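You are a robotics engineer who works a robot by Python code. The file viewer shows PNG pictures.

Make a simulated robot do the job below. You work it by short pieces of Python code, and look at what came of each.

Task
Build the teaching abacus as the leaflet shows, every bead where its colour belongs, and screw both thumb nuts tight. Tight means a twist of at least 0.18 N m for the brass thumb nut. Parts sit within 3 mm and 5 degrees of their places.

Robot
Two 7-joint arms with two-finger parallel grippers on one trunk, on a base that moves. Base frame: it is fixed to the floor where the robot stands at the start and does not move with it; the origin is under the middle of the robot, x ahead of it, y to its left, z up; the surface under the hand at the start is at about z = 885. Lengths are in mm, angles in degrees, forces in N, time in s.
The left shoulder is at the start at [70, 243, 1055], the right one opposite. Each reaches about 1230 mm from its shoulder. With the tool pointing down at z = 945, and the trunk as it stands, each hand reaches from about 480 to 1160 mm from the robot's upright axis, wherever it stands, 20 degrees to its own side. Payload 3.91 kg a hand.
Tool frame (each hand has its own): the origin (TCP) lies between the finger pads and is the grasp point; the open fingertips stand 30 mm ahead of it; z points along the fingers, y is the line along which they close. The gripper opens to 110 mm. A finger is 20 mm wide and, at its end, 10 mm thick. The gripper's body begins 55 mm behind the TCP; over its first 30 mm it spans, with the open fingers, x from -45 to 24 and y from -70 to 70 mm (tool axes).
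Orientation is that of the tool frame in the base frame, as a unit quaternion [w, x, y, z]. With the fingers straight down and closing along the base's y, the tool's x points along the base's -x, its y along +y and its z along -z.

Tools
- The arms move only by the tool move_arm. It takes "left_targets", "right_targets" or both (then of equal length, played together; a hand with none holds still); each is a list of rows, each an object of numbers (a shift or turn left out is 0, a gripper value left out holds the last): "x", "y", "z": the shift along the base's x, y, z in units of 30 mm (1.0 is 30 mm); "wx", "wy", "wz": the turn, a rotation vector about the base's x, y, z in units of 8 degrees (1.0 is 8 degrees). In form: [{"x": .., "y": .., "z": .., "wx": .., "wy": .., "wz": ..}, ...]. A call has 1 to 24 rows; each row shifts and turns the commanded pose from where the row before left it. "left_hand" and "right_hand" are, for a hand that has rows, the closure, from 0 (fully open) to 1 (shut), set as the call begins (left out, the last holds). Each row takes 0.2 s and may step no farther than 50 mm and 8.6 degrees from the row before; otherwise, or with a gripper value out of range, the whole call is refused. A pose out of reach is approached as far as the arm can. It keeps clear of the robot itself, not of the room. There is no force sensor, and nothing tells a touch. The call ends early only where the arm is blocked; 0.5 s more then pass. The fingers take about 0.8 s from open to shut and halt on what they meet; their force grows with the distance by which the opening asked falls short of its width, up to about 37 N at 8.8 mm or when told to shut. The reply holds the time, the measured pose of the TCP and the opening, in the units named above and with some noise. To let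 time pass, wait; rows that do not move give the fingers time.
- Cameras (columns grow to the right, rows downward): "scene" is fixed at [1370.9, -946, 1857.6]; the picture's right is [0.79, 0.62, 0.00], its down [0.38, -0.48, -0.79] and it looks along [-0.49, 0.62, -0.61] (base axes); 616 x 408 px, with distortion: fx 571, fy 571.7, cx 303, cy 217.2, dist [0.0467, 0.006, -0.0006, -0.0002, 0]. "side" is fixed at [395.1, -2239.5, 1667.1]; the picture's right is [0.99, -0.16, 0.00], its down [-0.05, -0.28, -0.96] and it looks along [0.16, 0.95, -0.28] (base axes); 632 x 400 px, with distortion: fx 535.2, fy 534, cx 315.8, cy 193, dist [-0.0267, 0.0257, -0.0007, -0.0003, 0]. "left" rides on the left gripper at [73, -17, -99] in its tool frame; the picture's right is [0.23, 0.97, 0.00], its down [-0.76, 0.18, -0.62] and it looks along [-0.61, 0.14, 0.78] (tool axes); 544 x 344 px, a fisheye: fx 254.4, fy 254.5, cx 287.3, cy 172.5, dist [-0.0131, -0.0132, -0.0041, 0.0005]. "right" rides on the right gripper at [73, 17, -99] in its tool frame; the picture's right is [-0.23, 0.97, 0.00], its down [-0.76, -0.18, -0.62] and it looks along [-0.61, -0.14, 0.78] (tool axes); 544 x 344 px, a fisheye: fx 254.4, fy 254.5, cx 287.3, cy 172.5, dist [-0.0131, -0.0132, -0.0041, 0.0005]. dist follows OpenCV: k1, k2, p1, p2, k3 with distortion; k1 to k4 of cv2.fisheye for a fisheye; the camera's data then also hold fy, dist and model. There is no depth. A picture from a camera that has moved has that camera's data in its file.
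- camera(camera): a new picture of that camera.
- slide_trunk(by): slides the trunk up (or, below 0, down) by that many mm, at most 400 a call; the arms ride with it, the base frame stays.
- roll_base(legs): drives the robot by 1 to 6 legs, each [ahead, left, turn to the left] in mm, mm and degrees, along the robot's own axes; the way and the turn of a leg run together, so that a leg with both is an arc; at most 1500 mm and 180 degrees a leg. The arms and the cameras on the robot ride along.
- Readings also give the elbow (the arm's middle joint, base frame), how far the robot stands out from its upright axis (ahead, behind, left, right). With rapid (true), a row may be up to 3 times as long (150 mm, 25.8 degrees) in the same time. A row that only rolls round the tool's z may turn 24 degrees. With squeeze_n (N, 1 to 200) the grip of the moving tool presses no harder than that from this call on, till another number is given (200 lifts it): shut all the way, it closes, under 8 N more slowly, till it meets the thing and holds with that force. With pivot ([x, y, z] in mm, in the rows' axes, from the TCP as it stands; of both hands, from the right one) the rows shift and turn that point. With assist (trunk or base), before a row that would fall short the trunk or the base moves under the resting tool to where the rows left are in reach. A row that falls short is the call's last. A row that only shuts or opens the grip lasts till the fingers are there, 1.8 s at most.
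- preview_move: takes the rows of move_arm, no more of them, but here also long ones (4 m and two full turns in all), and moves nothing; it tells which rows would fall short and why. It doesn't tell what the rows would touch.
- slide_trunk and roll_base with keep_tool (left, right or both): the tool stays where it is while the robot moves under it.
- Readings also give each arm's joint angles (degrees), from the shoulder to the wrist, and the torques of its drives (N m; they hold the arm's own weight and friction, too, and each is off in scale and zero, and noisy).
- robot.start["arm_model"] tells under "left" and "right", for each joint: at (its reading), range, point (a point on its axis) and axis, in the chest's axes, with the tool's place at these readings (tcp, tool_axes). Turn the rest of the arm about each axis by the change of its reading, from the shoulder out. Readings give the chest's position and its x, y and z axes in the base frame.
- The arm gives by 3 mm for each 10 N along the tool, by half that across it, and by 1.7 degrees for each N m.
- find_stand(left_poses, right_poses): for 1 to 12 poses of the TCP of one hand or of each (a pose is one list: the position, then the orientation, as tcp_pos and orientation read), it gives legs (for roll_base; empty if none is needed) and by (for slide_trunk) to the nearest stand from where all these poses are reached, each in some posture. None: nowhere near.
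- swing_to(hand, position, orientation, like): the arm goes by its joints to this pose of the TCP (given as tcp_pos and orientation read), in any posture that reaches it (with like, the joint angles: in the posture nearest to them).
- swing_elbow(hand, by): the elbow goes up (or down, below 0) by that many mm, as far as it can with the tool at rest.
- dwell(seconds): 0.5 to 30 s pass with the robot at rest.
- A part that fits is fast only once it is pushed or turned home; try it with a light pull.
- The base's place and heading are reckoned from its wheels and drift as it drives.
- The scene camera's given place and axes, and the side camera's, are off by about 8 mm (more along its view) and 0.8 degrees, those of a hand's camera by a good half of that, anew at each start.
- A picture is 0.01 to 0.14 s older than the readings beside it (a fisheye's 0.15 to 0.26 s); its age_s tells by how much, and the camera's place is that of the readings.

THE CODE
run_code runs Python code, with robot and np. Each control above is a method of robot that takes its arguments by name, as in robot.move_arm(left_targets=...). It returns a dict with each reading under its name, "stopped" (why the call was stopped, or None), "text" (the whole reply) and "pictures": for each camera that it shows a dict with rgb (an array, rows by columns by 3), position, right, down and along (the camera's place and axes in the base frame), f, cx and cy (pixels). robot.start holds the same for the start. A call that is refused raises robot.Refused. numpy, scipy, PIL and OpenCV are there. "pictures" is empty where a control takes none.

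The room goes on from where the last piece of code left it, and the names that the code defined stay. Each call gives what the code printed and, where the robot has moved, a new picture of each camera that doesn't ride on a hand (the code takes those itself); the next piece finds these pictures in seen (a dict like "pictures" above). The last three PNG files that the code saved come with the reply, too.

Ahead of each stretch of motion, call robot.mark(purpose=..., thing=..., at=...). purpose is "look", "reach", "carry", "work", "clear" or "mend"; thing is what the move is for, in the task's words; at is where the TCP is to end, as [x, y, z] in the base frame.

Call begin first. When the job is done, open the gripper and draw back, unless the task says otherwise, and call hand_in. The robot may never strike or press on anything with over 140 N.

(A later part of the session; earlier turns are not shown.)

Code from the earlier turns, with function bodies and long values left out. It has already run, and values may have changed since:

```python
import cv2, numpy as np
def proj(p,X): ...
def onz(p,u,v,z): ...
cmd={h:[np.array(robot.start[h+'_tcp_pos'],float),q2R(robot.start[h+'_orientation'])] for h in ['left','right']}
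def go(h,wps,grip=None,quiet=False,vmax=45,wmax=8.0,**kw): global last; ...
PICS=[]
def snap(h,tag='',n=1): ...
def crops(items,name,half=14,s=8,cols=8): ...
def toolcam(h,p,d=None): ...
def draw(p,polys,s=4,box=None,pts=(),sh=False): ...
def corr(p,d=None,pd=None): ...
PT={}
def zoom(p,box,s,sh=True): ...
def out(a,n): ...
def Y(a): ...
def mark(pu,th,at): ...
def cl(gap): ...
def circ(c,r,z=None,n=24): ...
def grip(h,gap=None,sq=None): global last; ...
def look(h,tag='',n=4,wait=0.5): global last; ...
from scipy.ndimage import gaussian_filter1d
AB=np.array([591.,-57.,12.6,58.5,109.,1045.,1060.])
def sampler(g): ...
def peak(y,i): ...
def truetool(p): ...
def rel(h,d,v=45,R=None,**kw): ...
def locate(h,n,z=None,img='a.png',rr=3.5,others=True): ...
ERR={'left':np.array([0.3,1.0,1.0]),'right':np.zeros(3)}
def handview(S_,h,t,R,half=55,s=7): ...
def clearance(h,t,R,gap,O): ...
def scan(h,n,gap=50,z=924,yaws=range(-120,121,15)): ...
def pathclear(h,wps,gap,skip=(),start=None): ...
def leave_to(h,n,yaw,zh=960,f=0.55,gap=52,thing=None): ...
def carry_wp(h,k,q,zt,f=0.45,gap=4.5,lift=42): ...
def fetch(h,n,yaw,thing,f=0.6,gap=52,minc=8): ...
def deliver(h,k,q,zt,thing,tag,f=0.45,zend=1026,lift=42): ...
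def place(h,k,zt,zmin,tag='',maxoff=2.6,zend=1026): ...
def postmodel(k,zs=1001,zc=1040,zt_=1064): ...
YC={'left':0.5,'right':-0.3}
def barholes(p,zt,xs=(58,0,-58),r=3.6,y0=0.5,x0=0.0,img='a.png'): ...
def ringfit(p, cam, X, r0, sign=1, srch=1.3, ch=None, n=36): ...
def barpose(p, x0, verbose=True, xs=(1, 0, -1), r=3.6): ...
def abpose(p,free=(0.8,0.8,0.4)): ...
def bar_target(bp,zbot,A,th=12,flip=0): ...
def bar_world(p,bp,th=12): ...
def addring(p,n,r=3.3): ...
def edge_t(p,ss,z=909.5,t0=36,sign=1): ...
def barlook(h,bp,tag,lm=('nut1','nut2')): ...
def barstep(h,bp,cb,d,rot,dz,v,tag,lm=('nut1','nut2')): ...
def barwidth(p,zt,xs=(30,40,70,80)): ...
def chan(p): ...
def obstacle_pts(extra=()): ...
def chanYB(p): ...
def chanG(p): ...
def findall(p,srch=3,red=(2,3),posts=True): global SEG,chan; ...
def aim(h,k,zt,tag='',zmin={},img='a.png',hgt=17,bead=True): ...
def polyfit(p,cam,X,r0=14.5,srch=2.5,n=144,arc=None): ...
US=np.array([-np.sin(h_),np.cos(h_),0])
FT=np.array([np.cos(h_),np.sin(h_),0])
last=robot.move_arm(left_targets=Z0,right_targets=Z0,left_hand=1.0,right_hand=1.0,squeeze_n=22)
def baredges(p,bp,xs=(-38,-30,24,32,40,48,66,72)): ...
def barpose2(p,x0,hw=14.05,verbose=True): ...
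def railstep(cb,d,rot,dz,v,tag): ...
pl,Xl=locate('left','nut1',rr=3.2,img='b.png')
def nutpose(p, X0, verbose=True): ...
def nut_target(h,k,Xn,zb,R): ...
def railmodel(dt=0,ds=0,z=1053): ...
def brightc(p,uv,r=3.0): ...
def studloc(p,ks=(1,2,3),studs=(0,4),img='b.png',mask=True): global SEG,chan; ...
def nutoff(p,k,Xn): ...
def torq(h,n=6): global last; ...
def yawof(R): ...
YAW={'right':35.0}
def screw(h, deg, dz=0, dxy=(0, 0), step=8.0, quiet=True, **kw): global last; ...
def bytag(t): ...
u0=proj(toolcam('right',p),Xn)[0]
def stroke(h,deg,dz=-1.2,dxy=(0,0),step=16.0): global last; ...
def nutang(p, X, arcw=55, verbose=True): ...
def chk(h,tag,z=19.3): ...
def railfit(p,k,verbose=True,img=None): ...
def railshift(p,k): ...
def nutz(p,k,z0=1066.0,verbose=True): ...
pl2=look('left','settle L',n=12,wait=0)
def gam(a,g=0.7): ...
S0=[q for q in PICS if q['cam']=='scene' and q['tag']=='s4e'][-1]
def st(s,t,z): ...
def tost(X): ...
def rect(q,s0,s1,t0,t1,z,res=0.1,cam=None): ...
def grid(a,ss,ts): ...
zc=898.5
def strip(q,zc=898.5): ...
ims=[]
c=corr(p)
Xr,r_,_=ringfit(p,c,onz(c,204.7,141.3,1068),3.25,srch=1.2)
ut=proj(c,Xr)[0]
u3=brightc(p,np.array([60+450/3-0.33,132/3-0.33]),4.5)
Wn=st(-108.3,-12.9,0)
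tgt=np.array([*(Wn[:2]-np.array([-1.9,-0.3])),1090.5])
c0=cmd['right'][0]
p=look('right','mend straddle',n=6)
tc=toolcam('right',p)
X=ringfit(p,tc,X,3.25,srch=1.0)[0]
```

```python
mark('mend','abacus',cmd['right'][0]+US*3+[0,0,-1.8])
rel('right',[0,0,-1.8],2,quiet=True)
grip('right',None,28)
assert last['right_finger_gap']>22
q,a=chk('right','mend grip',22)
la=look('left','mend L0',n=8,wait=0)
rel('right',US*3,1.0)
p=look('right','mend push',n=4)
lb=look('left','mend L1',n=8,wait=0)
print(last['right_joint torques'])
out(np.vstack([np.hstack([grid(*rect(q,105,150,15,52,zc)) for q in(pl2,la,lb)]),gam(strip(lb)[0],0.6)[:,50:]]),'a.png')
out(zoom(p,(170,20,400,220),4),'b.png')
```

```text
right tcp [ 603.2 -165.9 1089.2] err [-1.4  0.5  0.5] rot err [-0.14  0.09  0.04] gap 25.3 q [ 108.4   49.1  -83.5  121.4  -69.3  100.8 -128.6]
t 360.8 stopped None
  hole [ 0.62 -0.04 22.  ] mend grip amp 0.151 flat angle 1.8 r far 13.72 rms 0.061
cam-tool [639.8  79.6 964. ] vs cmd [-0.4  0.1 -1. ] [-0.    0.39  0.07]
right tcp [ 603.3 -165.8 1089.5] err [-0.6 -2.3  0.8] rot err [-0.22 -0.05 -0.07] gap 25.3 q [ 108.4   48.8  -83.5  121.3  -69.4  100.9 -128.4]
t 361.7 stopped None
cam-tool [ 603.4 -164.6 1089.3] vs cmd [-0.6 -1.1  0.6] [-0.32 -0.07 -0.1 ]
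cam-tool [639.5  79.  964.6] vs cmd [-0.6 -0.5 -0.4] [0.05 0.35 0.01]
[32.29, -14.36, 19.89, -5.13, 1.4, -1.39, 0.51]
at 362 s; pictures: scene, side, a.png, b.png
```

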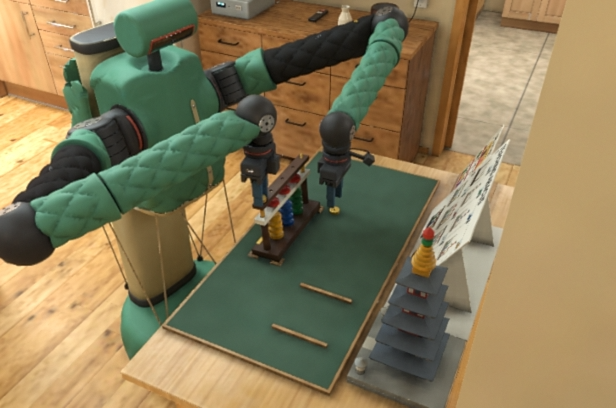

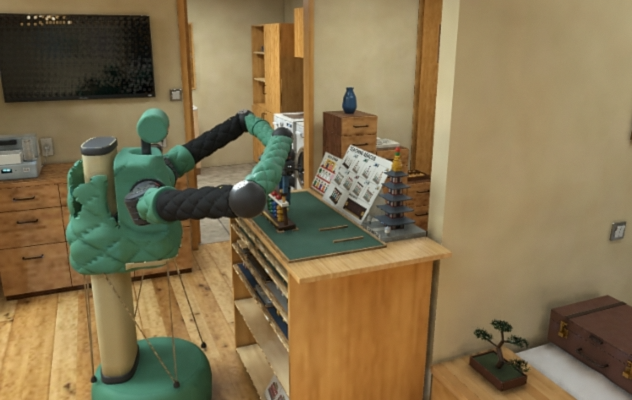

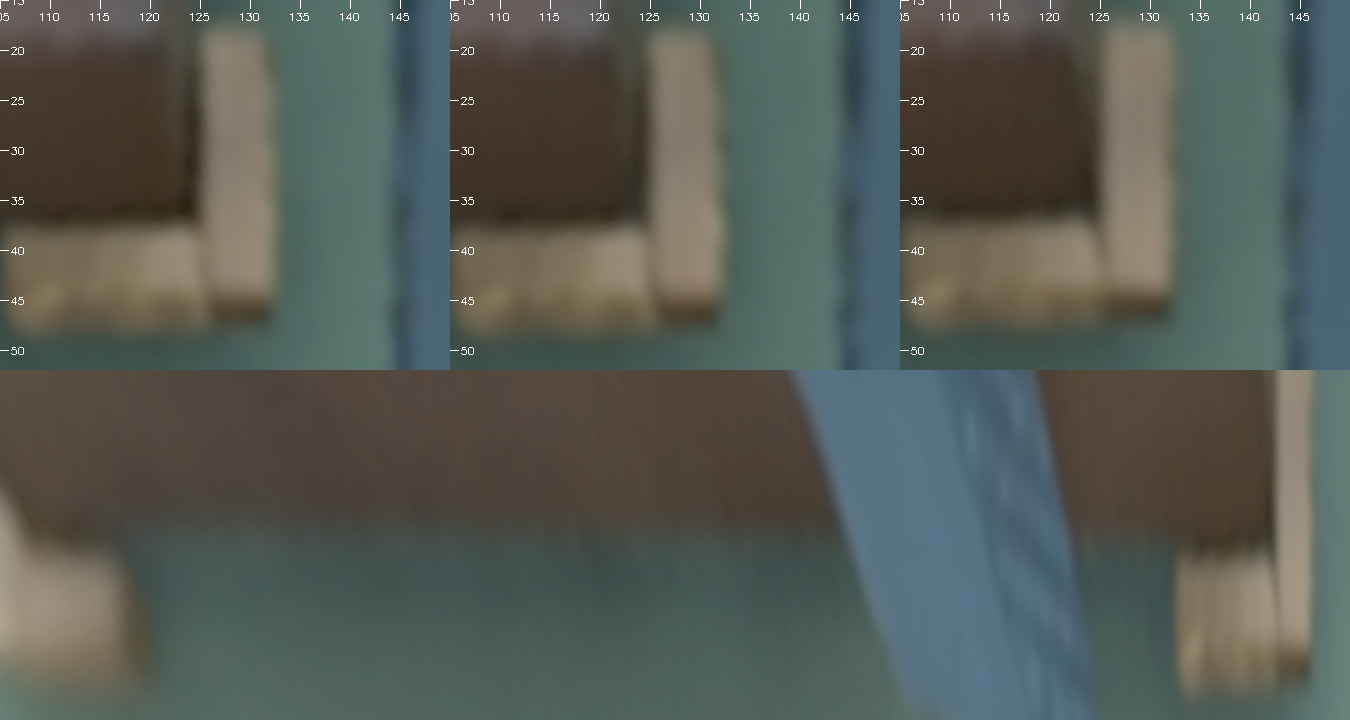

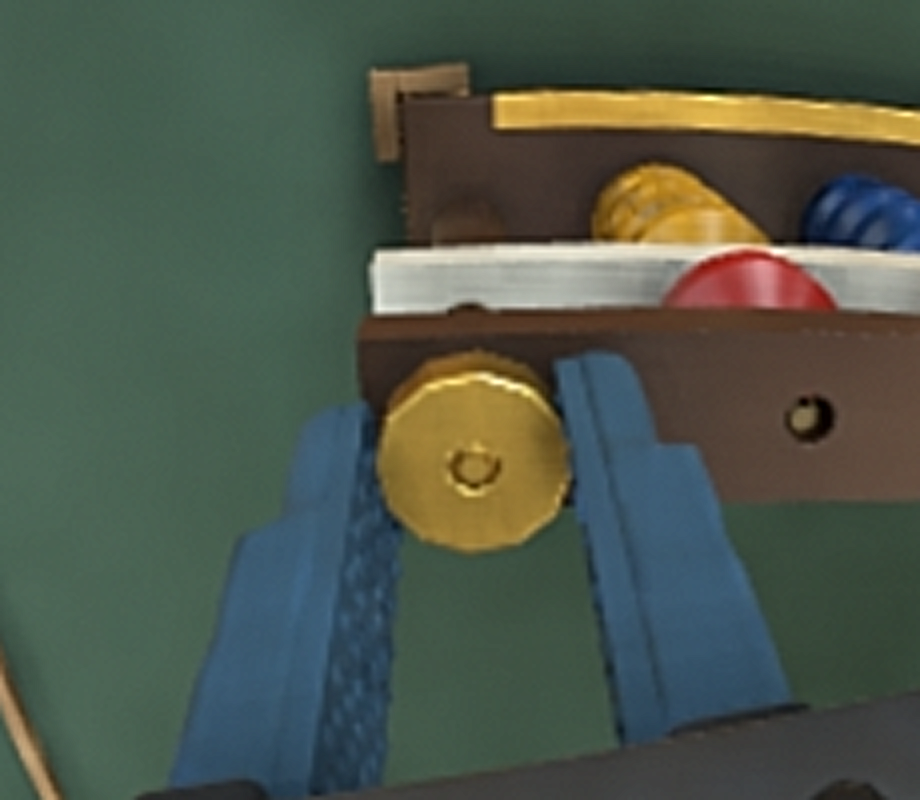

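```python
d=FT*6.5-US*0.8+[0,0,-1.0]
mark('mend','abacus',cmd['right'][0]+d)
rel('right',d,1.3)
p=look('right','mend up1',n=4)
lb=look('left','mend L2',n=8,wait=0)
print(last['right_joint torques'])
def edget(q):
    a,ss,ts=strip(q);f=a.astype(float);gr=f[...,1]-f[...,0];res=[]
    for s0 in(-95,-55,-15,90):
        m=(abs(ss-s0)<9);pr=gaussian_filter1d(gr[:,m].mean(1),5);g=np.gradient(pr);i=int(np.argmax(g[60:-10]))+60;res.append(round(float(ts[0]+0.08*peak(g,i)),2))
    m=(abs(ss-115)<6);pr=gaussian_filter1d(f[...,0][:,m].mean(1),4);g=np.gradient(pr);i=int(np.argmax(g));t0=ts[0]+0.08*peak(g,i)
    print(q['tag'],'front edge minus cleat',np.round(np.array(res)-t0,2))
for q in(pl,pl2,bytag('mend L1'),lb): edget(q)
out(zoom(p,(170,20,400,220),4),'b.png')
```

```text
right tcp [ 608.7 -164.4 1087.4] err [-1.7 -1.6 -0.3] rot err [-0.14  0.09 -0.18] gap 25.4 q [ 108.1   48.6  -83.5  120.6  -69.7  100.8 -128.8]
t 363.6 stopped None
cam-tool [ 609.2 -164.1 1087.7] vs cmd [-1.2 -1.4 -0. ] [-0.11  0.05 -0.06]
cam-tool [639.6  79.2 964.6] vs cmd [-0.6 -0.3 -0.4] [0.04 0.35 0.08]
[36.25, -11.81, 19.7, -4.72, 0.69, -0.42, 0.5]
nut1 hover front edge minus cleat [1.9  2.16 1.9  2.36]
settle L front edge minus cleat [-2.42 -1.69 -2.06 -1.53]
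mend L1 front edge minus cleat [-2.64 -2.96 -1.95 -1.39]
mend L2 front edge minus cleat [-0.69 -0.02  0.24  0.55]
at 364 s; pictures: scene, side, b.png
```

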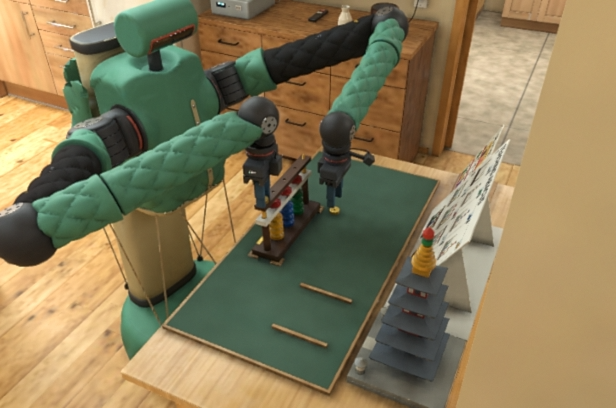

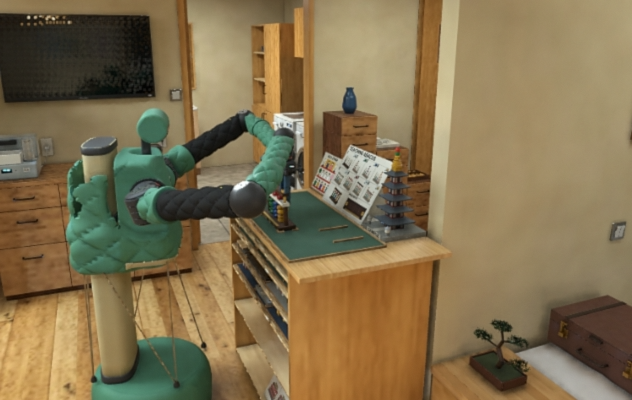

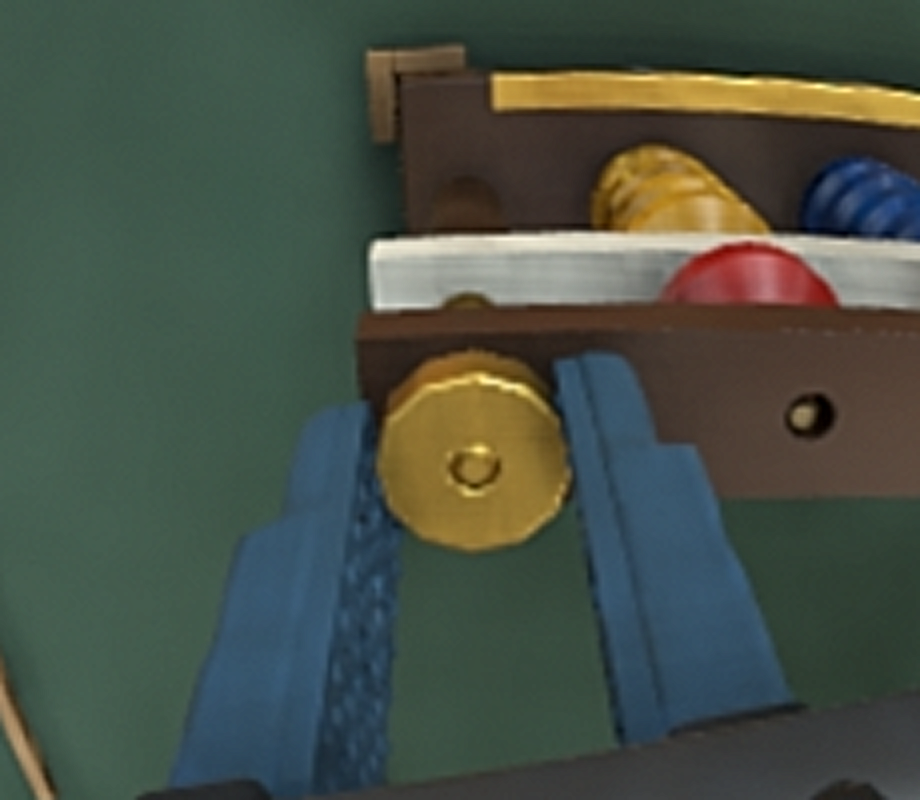

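```python
d=FT*6.6-US*0.6+[0,0,-1.1]
mark('mend','abacus',cmd['right'][0]+d)
rel('right',d,1.3)
p=look('right','mend up2',n=6)
lb=look('left','mend L3',n=8,wait=0)
print(last['right_joint torques'])
edget(lb)
S2=snap('scene','up2',12)
q,a=chk('right','mend up2b',21.5)
out(draw(corr(p),railmodel(),3,(140,0,480,240)),'b.png')
out(gam(np.vstack([np.hstack([zoom(q,(245,232,290,268),10),zoom(q,(290,192,335,228),10),zoom(q,(280,148,325,184),10)]) for q in(S0,S2)])),'a.png')
```

```text
right tcp [ 615.6 -160.9 1086.6] err [-1.4  1.  -0. ] rot err [-0.27  0.18 -0.07] gap 24.6 q [ 108.2   48.2  -84.1  120.   -70.   100.5 -129.4]
t 365.7 stopped None
cam-tool [ 615.2 -161.2 1087.2] vs cmd [-1.8  0.7  0.6] [-0.13  0.16 -0.01]
cam-tool [639.5  79.3 964.7] vs cmd [-0.7 -0.2 -0.3] [0.04 0.34 0.01]
[35.69, -11.4, 21.31, -6.24, 0.55, -0.48, 0.58]
mend L3 front edge minus cleat [0.67 1.14 1.92 2.22]
  hole [ 1.32 -0.02 21.5 ] mend up2b amp 0.159 flat angle -4.8 r far 13.41 rms 0.066
at 366 s; pictures: scene, side, b.png, a.png
```

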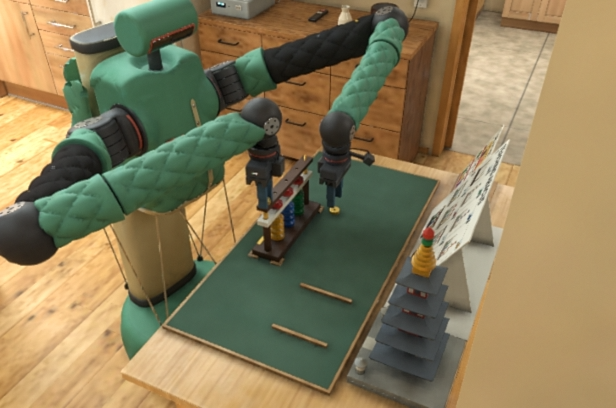

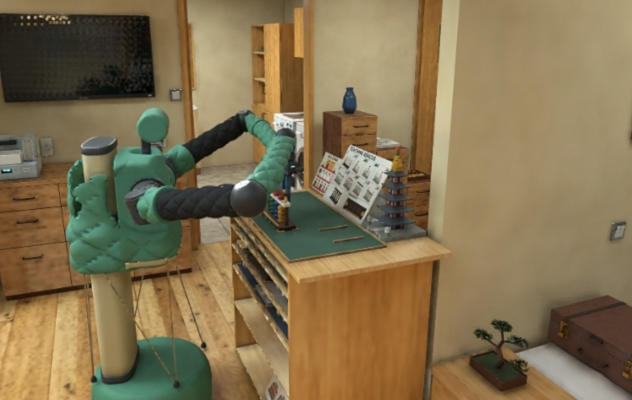

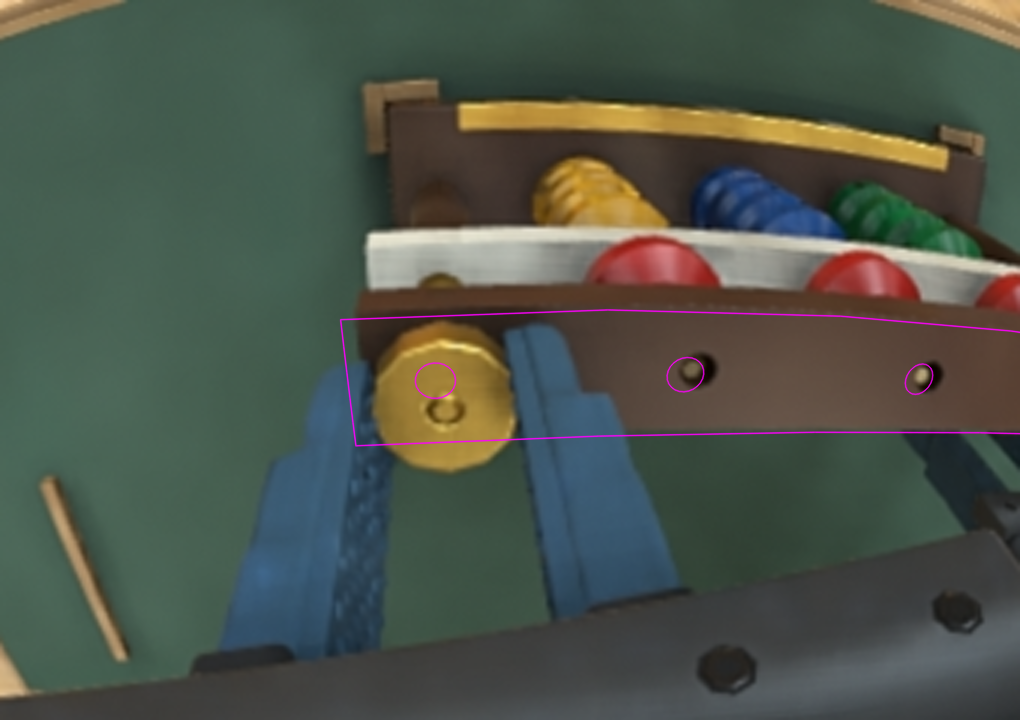

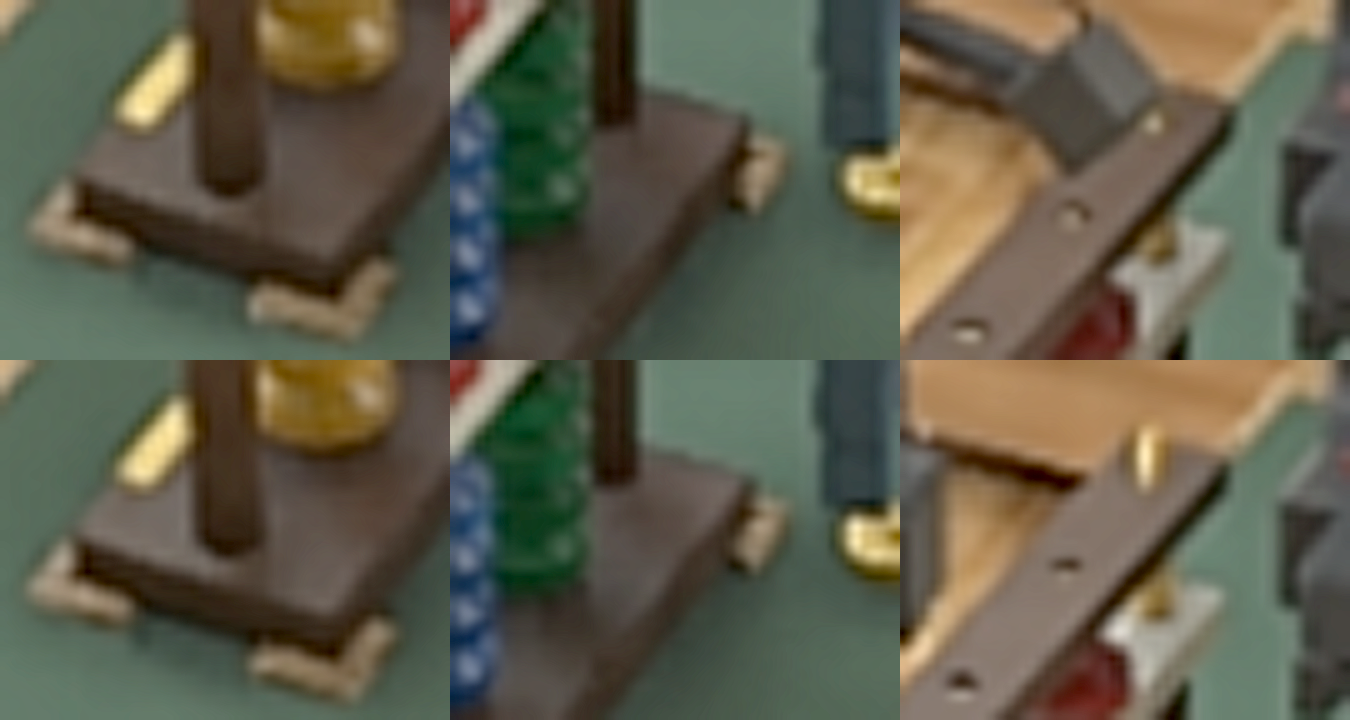

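```python
mark('mend','abacus',cmd['right'][0]+[0,0,1.2])
grip('right',42)
screw('right',30+4.8,dz=1.2,dxy=(0.2,-0.6),step=8.0)
p=look('right','mend rel',n=6)
lb=look('left','mend L4',n=8,wait=0);edget(lb)
q,a=chk('right','mend relb',23)
S2=snap('scene','rel',12)
print(railshift(p,4))
out(draw(corr(p),railmodel(),3,(140,0,480,240)),'b.png')
out(gam(np.vstack([np.hstack([zoom(q,(245,232,290,268),10),zoom(q,(290,192,335,228),10),zoom(q,(280,148,325,184),10)]) for q in([x for x in PICS if x['cam']=='scene' and x['id']>116][0],S2)])),'a.png')
```

```text
right tcp [ 614.2 -161.1 1088.2] err [-2.8  0.8  1.6] rot err [ 0.25 -0.07  0.04] gap 42.0 q [ 108.1   48.4  -84.   120.1  -70.1  100.2 -129.4]
t 366.7 stopped None
yaw 58.3 err [-3.3  0.7 -0.3] rot [ 0.16 -0.04  0.27] z 1087.5 gap 42.0 q7 -163.6 tq [35.61, -8.35, 18.15, -6.18, 0.19, 0.05, 0.4] t 368.1
cam-tool [ 614.4 -162.2 1088.1] vs cmd [-2.8  0.3  0.3] [0.14 0.03 0.06]
cam-tool [639.4  79.7 964.9] vs cmd [-0.8  0.2 -0.1] [0.03 0.34 0.08]
mend L4 front edge minus cleat [1.64 1.92 2.51 2.73]
  hole [-0.17 -0.68 23.  ] mend relb amp 0.154 flat angle -0.5 r far 13.26 rms 0.061
[-0.34365256  2.05672694]
at 369 s; pictures: scene, side, b.png, a.png
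```

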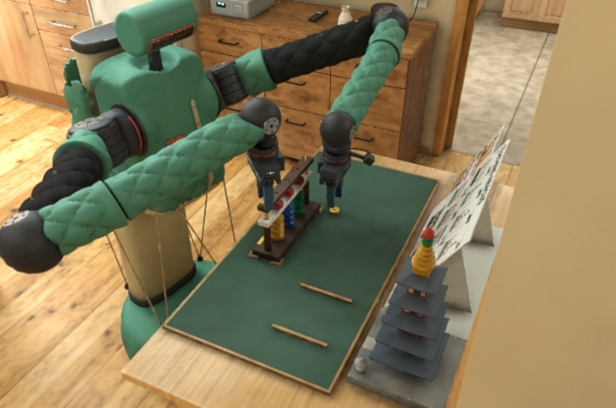

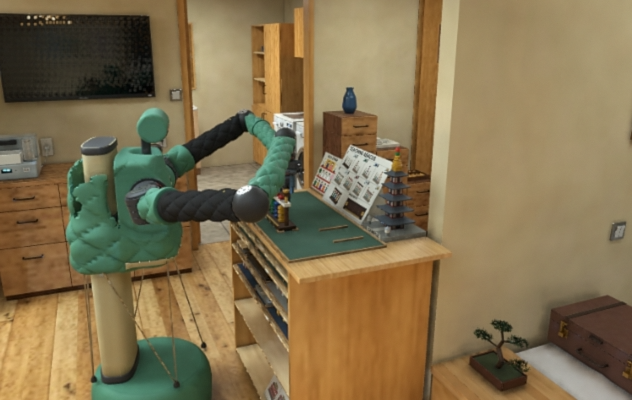

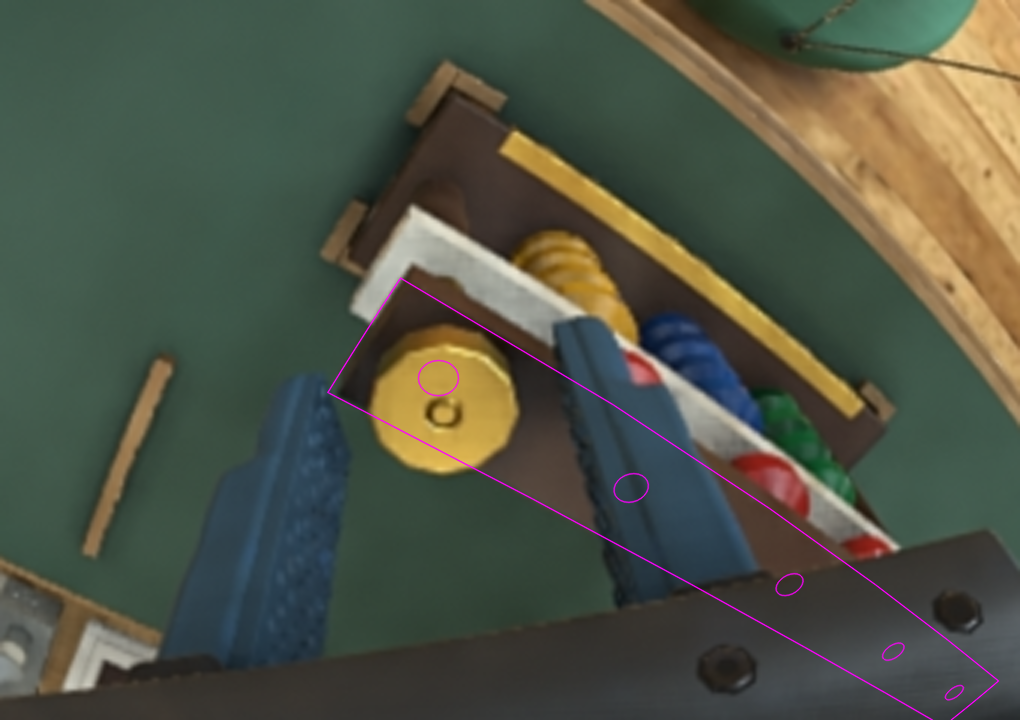

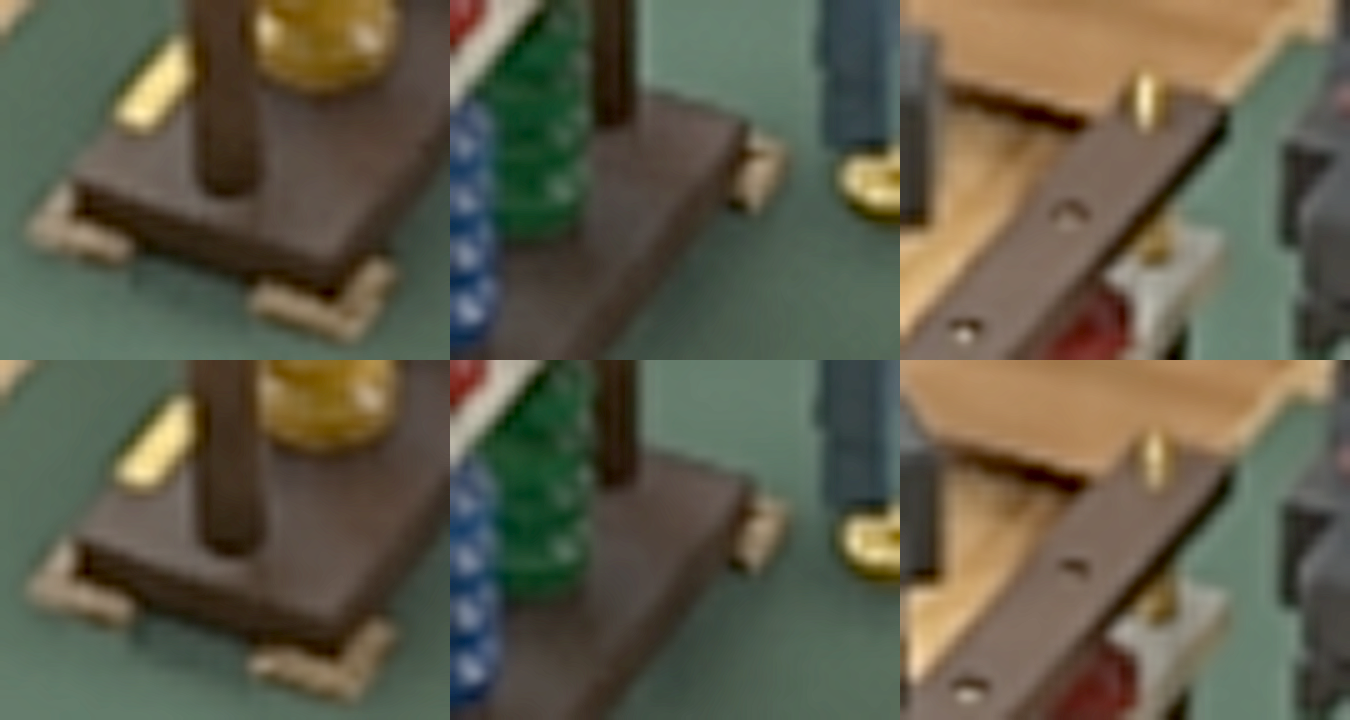

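```python
mark('work','thumb nut',cmd['right'][0]+[0.2,-0.1,-0.8])
go('right',[(cmd['right'][0]+[0.2,-0.1,-0.5],None)],grip=1.0,squeeze_n=28)
assert last['right_finger_gap']>22
q,a0=chk('right','nut2 g6',22.3)
for i,deg in enumerate((-60,-60,-60)):
    r=stroke('right',deg,dz=-0.1)
    q,a=chk('right','nut2 s6%d'%i,22.3);q['gap']=r['right_finger_gap']
    if r['stopped'] or r['right_joint torques'][6]>0.7 or abs(a-a0)>7 or r['right_finger_gap']<22: break
crops([(q_,u0,q_['tag']) for q_ in PICS[-4:]],'b.png',32,5)
```

```text
right tcp [ 615.3 -163.4 1088.5] err [-2.1 -0.8  1.2] rot err [0.2  0.11 0.11] gap 25.2 q [ 104.9   48.   -80.2  119.9  -70.9  102.5 -163.6]
t 369.7 stopped None
  hole [ 0.52 -0.06 22.3 ] nut2 g6 amp 0.119 flat angle -0.1 r far 13.12 rms 0.06
yaw -1.7 err [-0.8  0.1 -0.9] rot [ 0.    0.11 -0.02] z 1086.3 gap 25.2 q7 -104.8 tq [36.31, -11.25, 19.84, -5.36, 0.43, -0.07, 0.45] t 371.3
  hole [ 0.3  -0.25 22.3 ] nut2 s60 amp 0.141 flat angle -0.3 r far 12.91 rms 0.073
yaw -61.7 err [-1.   0.5 -0.9] rot [-0.2   0.12  0.11] z 1086.2 gap 24.6 q7 -46.0 tq [35.14, -12.49, 20.74, -5.28, 0.58, -0.41, 0.39] t 372.6
  hole [-0.61 -0.32 22.3 ] nut2 s61 amp 0.114 flat angle 3.0 r far 13.01 rms 0.097
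yaw -121.7 err [-2.2 -0.   0.2] rot [0.09 0.31 0.78] z 1087.2 gap 25.4 q7 11.6 tq [35.49, -11.86, 18.68, -7.03, 0.53, 0.29, 0.75] t 374.2
  hole [-2.57 -0.46 22.3 ] nut2 s62 amp 0.111 flat angle -2.2 r far 12.51 rms 0.123
at 374 s; pictures: scene, side, b.png
```

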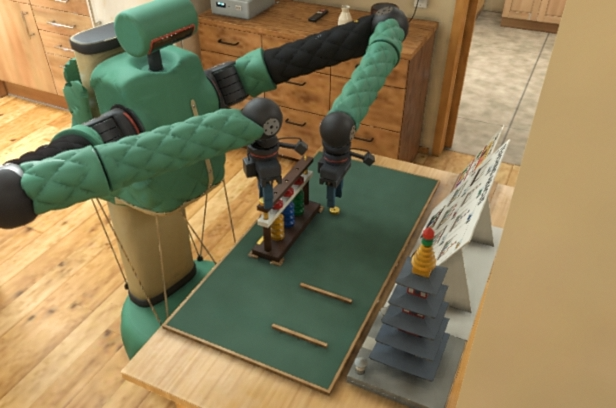

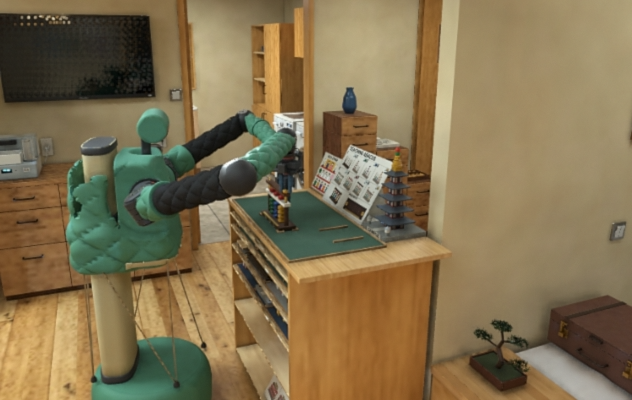

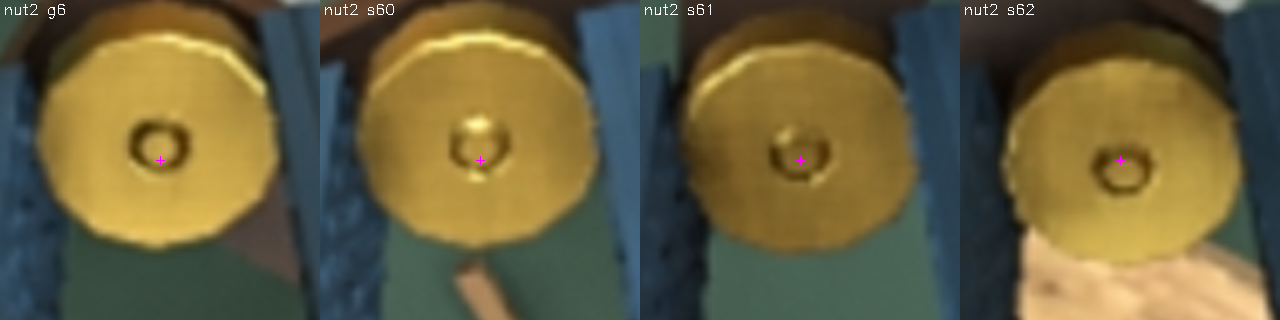

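```python
tq=[]
for i in range(6):
    last=robot.dwell(seconds=0.5);tq.append(last['right_joint torques'][6])
print(tq)
p=look('right','nut2 s6e',n=6,wait=0)
lb=look('left','L5',n=8,wait=0);edget(lb)
q,a=chk('right','nut2 s6f',22.3)
print(railshift(p,4))
out(draw(corr(p),railmodel(),3,(100,0,440,240)),'b.png')
out(zoom(snap('scene','',8),(235,140,345,270),7),'c.png')
```

```text
[0.69, 0.56, 0.49, 0.7, 0.61, 0.53]
cam-tool [ 615.6 -162.3 1086.9] vs cmd [-1.8  0.3 -0.1] [0.11 0.28 0.63]
cam-tool [639.3  79.9 964.8] vs cmd [-0.8  0.4 -0.2] [-0.03  0.33  0.08]
L5 front edge minus cleat [1.1  1.28 1.71 2.25]
  hole [-2.51 -0.47 22.3 ] nut2 s6f amp 0.145 flat angle -3.8 r far 12.65 rms 0.147
[-1.37488059 -0.3207774 ]
at 377 s; pictures: scene, side, b.png, c.png
```

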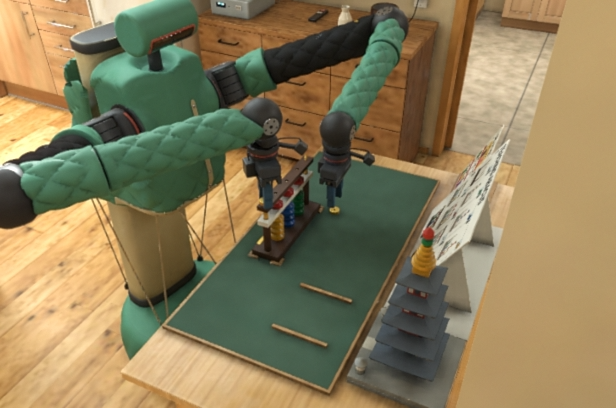

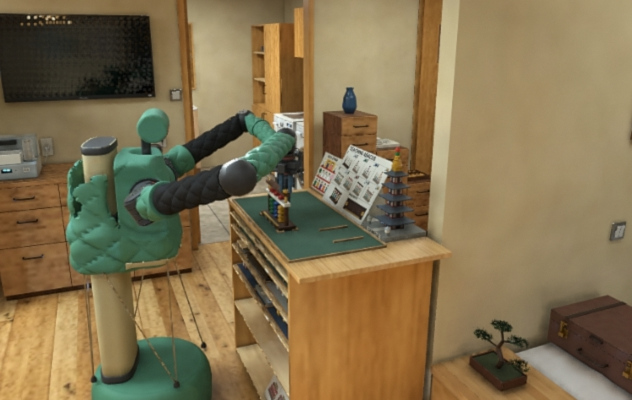

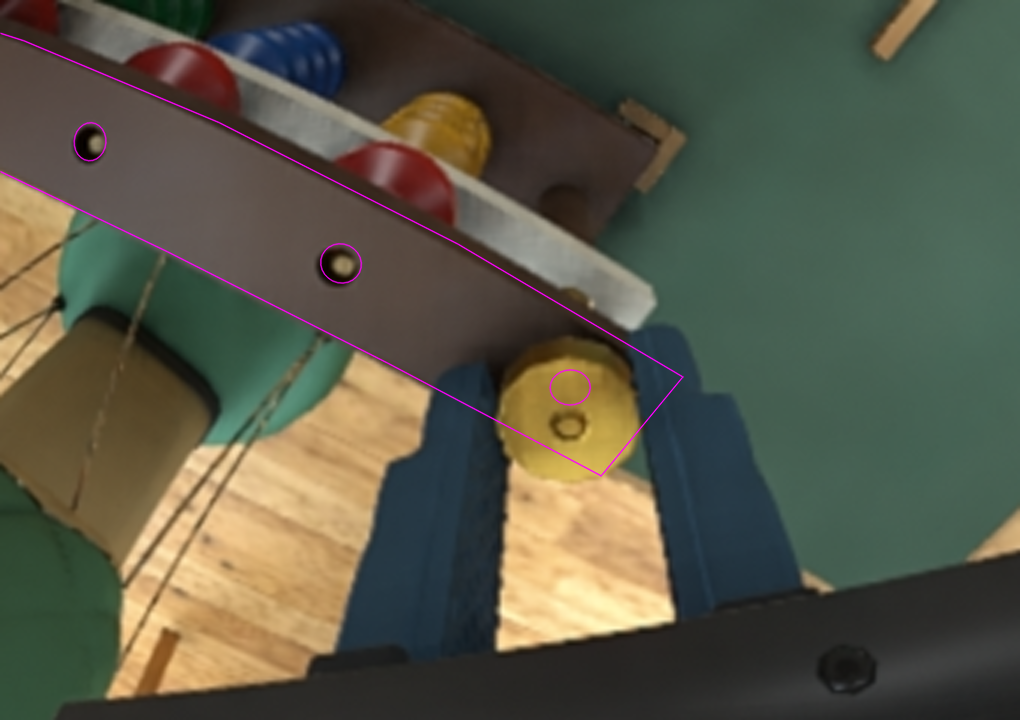

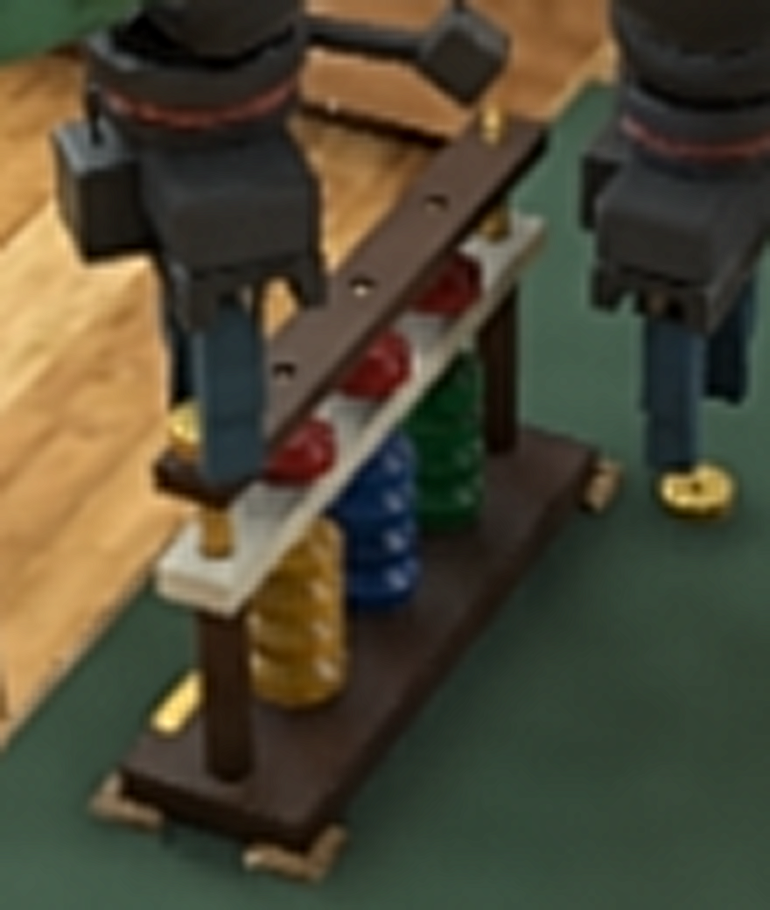

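```python
mark('work','thumb nut',cmd['right'][0])
grip('right',35)
tq0=[]
for i in range(7):
    last=robot.dwell(seconds=0.5);tq0.append(last['right_joint torques'][6])
print(tq0,np.mean(tq0))
p=look('right','nut2 o7',n=6,wait=0)
tc=toolcam('right',p)
X=ringfit(p,tc,[-1.5,-0.3,22.3],3.25,srch=2.0)[0];X=ringfit(p,tc,X,3.25,srch=1.0)[0];print(X.round(2));nutang(p,X)
def outline(p,X,verbose=True):
    # centre and flats from the top face's far half and both sides (fingers open)
    cam=toolcam(p['cam'],p);sm=sampler(chanYB(p));X=np.array(X,float)
    for it in range(3):
        a=np.radians(np.linspace(75,285,140));rs=np.arange(11.5,15.5,0.05)
        Pp=X+np.stack([np.cos(a)[:,None]*rs,np.sin(a)[:,None]*rs,0*a[:,None]*rs],-1)
        pr=sm(proj(cam,Pp.reshape(-1,3)).reshape(len(a),-1,2));gr=-np.gradient(gaussian_filter1d(pr,3,axis=1),axis=1)
        e=np.array([rs[0]+0.05*peak(g,int(np.argmax(g))) for g in gr]);w=np.ones(len(e))
        A=np.stack([1+0*a,np.cos(a),np.sin(a),np.cos(12*a),np.sin(12*a)],1)
        for _ in range(6):
            s=np.linalg.lstsq(A*w[:,None],e*w,rcond=None)[0];res=e-A@s;w=1/np.sqrt(1+(res/0.12)**2)
        X[:2]+=s[1:3]
    ang=((np.degrees(np.arctan2(s[4],s[3]))/12+30)%30)-15
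    if verbose: print(p['tag'],'outline centre',X.round(2),'r',round(s[0],2),'flat angle',round(ang,1),'amp',round(float(np.hypot(s[3],s[4])),2))
    return X,ang
Xo,ao=outline(p,X)
out(draw(tc,[circ([Xo[0],Xo[1],0],13.45,Xo[2])],6,(230,90,350,190),pts=[Xo,[0,-0.2,Xo[2]]]),'a.png')
```

```text
right tcp [ 615.8 -162.5 1088. ] err [-1.6  0.1  1. ] rot err [0.14 0.21 0.11] gap 35.6 q [121.   48.1 -99.3 119.8 -65.4  91.9  12.1]
t 378.0 stopped None
[0.36, 0.5, 0.34, 0.45, 0.45, 0.45, 0.36] 0.41571428571428576
cam-tool [ 615.8 -161.9 1088.2] vs cmd [-1.6  0.7  1.2] [0.15 0.3  0.11]
[-1.57 -0.39 22.3 ]
nut2 o7 amp 0.14 flat angle -2.8 r far 12.49 rms 0.145
nut2 o7 outline centre [-1.09 -0.11 22.3 ] r 13.08 flat angle -2.2 amp 0.11
at 382 s; pictures: scene, side, a.png
```

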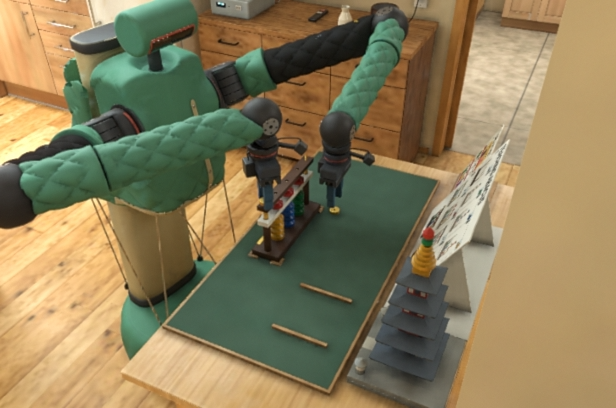

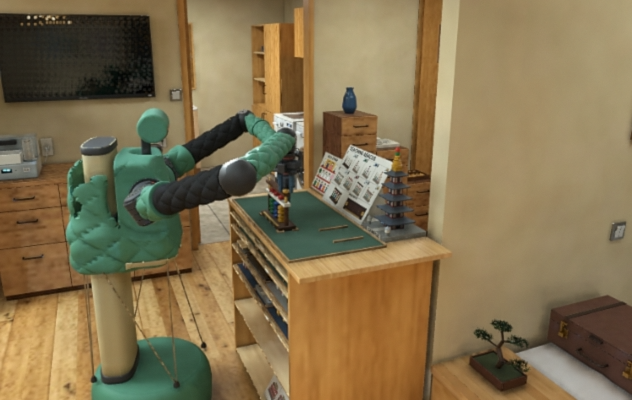

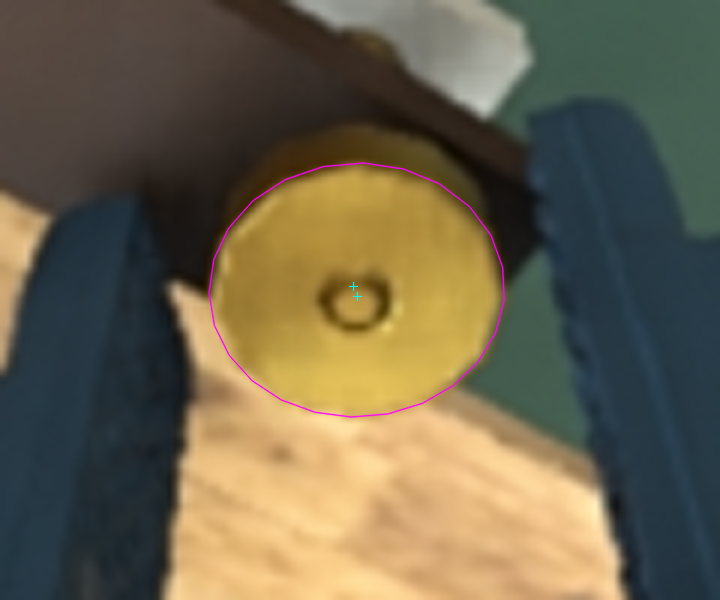

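```python
d=cmd['right'][1].apply([-1.5,0,0.8])
mark('work','thumb nut',cmd['right'][0]+d)
rel('right',d,2,quiet=True)
grip('right',None,37)
assert last['right_finger_gap']>21
def twist(h,base,rot0,z,steps=(-10,-10,-10),goal=0.36):
    global last
    q,a0=chk(h,'tw0',z)
    for i,deg in enumerate(steps):
        r=screw(h,deg,step=5)
        tq=[r[h+'_joint torques'][6]]
        last=robot.dwell(seconds=0.5);tq.append(last[h+'_joint torques'][6])
        q=look(h,'tw%d'%(i+1),n=3,wait=0);q,a=chk(h,'tw%d'%(i+1),z)
        print('   twist by torque',np.round(np.array(tq)-base,2))
        if abs(np.mean(tq)-base)>goal or abs(a-a0)>8: break
    return q
q=twist('right',0.416,0.11,22.3)
crops([(q_,u0,q_['tag']) for q_ in PICS[-7:][::2]],'b.png',32,5)
```

```text
right tcp [ 614.6 -164.1 1085.9] err [-2.  -0.3 -0.3] rot err [-0.06  0.1   0.01] gap 25.3 q [121.   48.2 -99.4 120.  -65.8  92.1  12.2]
t 382.7 stopped None
  hole [-0.7  -0.43 22.3 ] tw0 amp 0.033 flat angle -2.6 r far 12.53 rms 0.353
yaw -131.7 err [-1.6  0.1 -0.3] rot [0.21 0.09 0.88] z 1085.9 gap 26.1 q7 21.1 tq [34.46, -13.88, 17.05, -9.47, 0.27, 0.13, 0.73] t 383.6
cam-tool [ 615.1 -163.1 1086.2] vs cmd [-1.5  0.7  0. ] [0.13 0.17 0.59]
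  hole [-1.36 -0.48 22.3 ] tw1 amp 0.139 flat angle -12.5 r far 12.62 rms 0.096
   twist by torque [0.31 0.46]
at 384 s; pictures: scene, side, b.png
```

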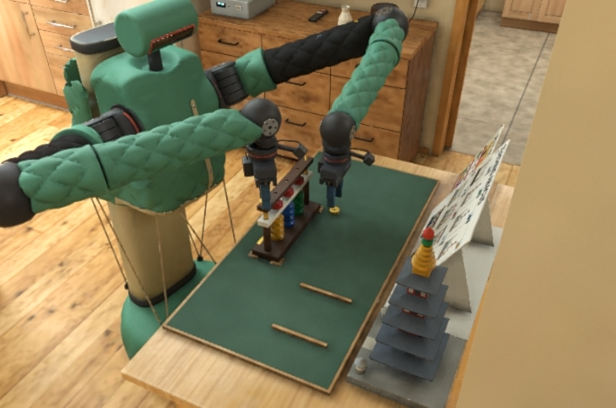

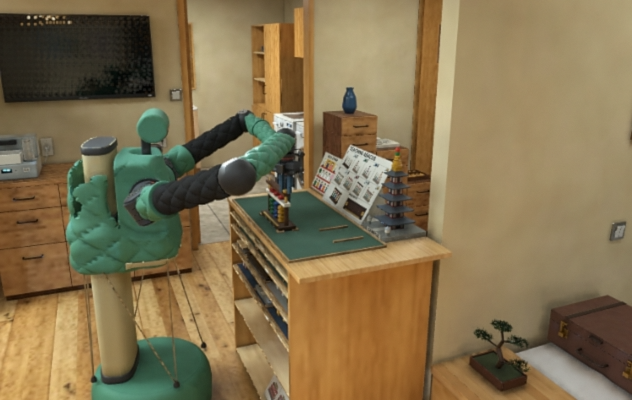

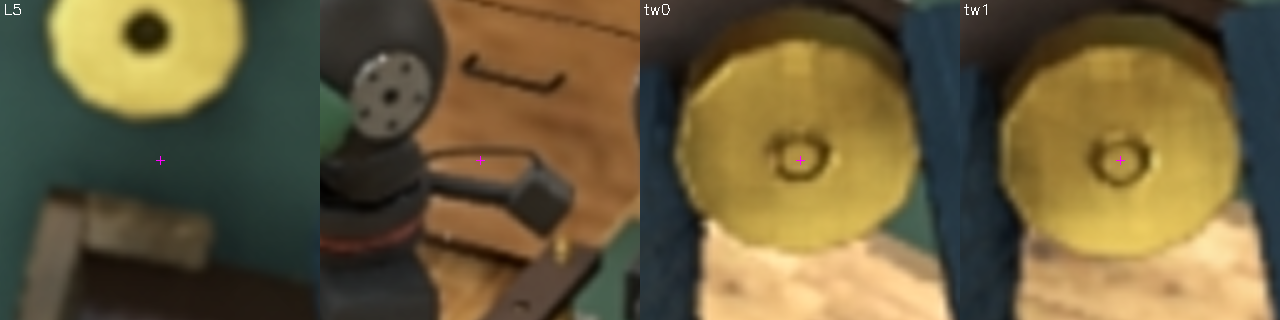

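```python
tq=[]
for i in range(4):
    last=robot.dwell(seconds=0.5);tq.append(last['right_joint torques'][6])
print(np.round(np.array(tq)-0.416,2))
print(YC,ERR)
print({k:v.round(2) for k,v in PT.items() if 'tip' in k or 'nut' in k})
```

```text
[ 0.18  0.04 -0.11 -0.08]
{'left': 0.5, 'right': -0.3} {'left': array([-0.6,  1.6,  1. ]), 'right': array([-2.5,  0. ,  0.6])}
{'nut1': array([639.15,  80.48, 904.44]), 'nut2': array([736.53, -81.29, 904.43]), 'nutold': array([633.63,  38.75, 904.44]), 'tip1': array([ 577.49,   -1.86, 1050.3 ]), 'tip2': array([ 590.66,  -58.3 , 1050.3 ]), 'tip3': array([ 603.83, -114.73, 1050.3 ])}
at 386 s; pictures: scene, side
```

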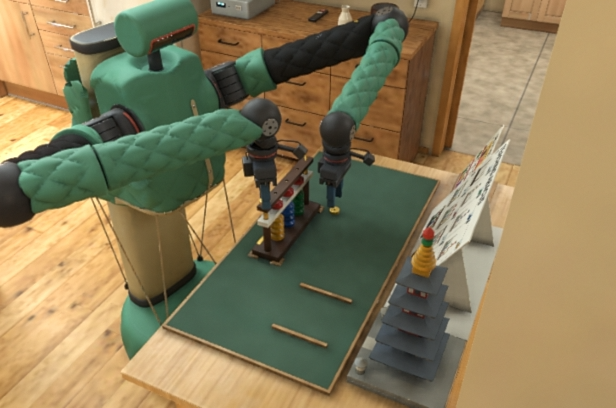

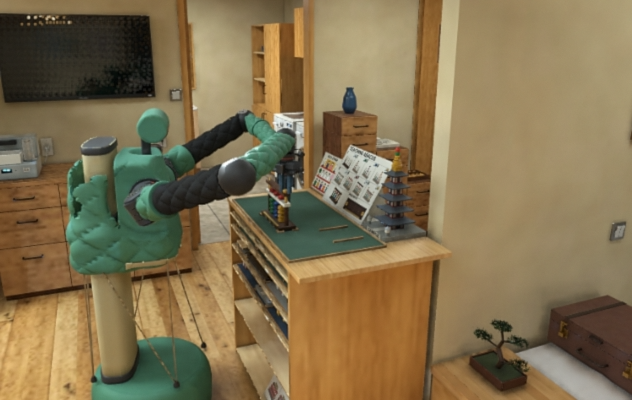

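```python
q,a=chk('right','tw end',22.3)
mark('clear','thumb nut',cmd['right'][0]+[0,0,45])
grip('right',44)
c0=cmd['right'][0].copy()
go('right',[(c0+[0,0,14],None,7),(c0+[0,0,45]-US*10,Y(YAW['right']+15))])
YAW['right']+=15
pr_=look('right','nut2 done',n=6)
out(draw(corr(pr_),railmodel(),3,(60,0,460,240)),'b.png')
pl,Xl=locate('left','nut1',img='a.png',others=False)
polyfit(pl,corr(pl),Xl,13.45)
edget(pl)
```

```text
hole [-1.38 -0.49 22.3 ] tw end amp 0.176 flat angle -14.2 r far 12.63 rms 0.103
right tcp [ 615.6 -163.8 1086.6] err [-1.   0.   0.4] rot err [0.22 0.35 0.37] gap 43.7 q [ 121.5   48.1 -100.   119.9  -65.4   91.5   21.6]
t 386.7 stopped None
right tcp [ 616.4 -173.9 1130.5] err [-2.5 -0.3 -0.7] rot err [0.  0.  0.4] gap 43.7 q [122.5  48.5 -96.8 117.5 -63.3  95.7   5.3]
t 387.9 stopped None
cam-tool [ 617.  -173.1 1130.6] vs cmd [-1.9  0.5 -0.6] [-0.07  0.12  0.27]
cam-tool [639.3  79.6 964.9] vs cmd [-0.9  0.1 -0.1] [0.03 0.34 0.08]
nut1 model [639.1  80.5 904.4] seen [638.6  81.3 904.4] in tool [ 0.1 -1.7 60.5]
r 13.51 centre shift [0.06 0.05] (amp, flat normal azimuth) {8: (0.016, 0.9), 10: (0.034, 29.1), 12: (0.122, 3.7), 14: (0.046, 7.3), 16: (0.032, 2.3)}
nut1 hover front edge minus cleat [1.3  1.95 2.24 2.65]
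at 389 s; pictures: scene, side, b.png, a.png
```

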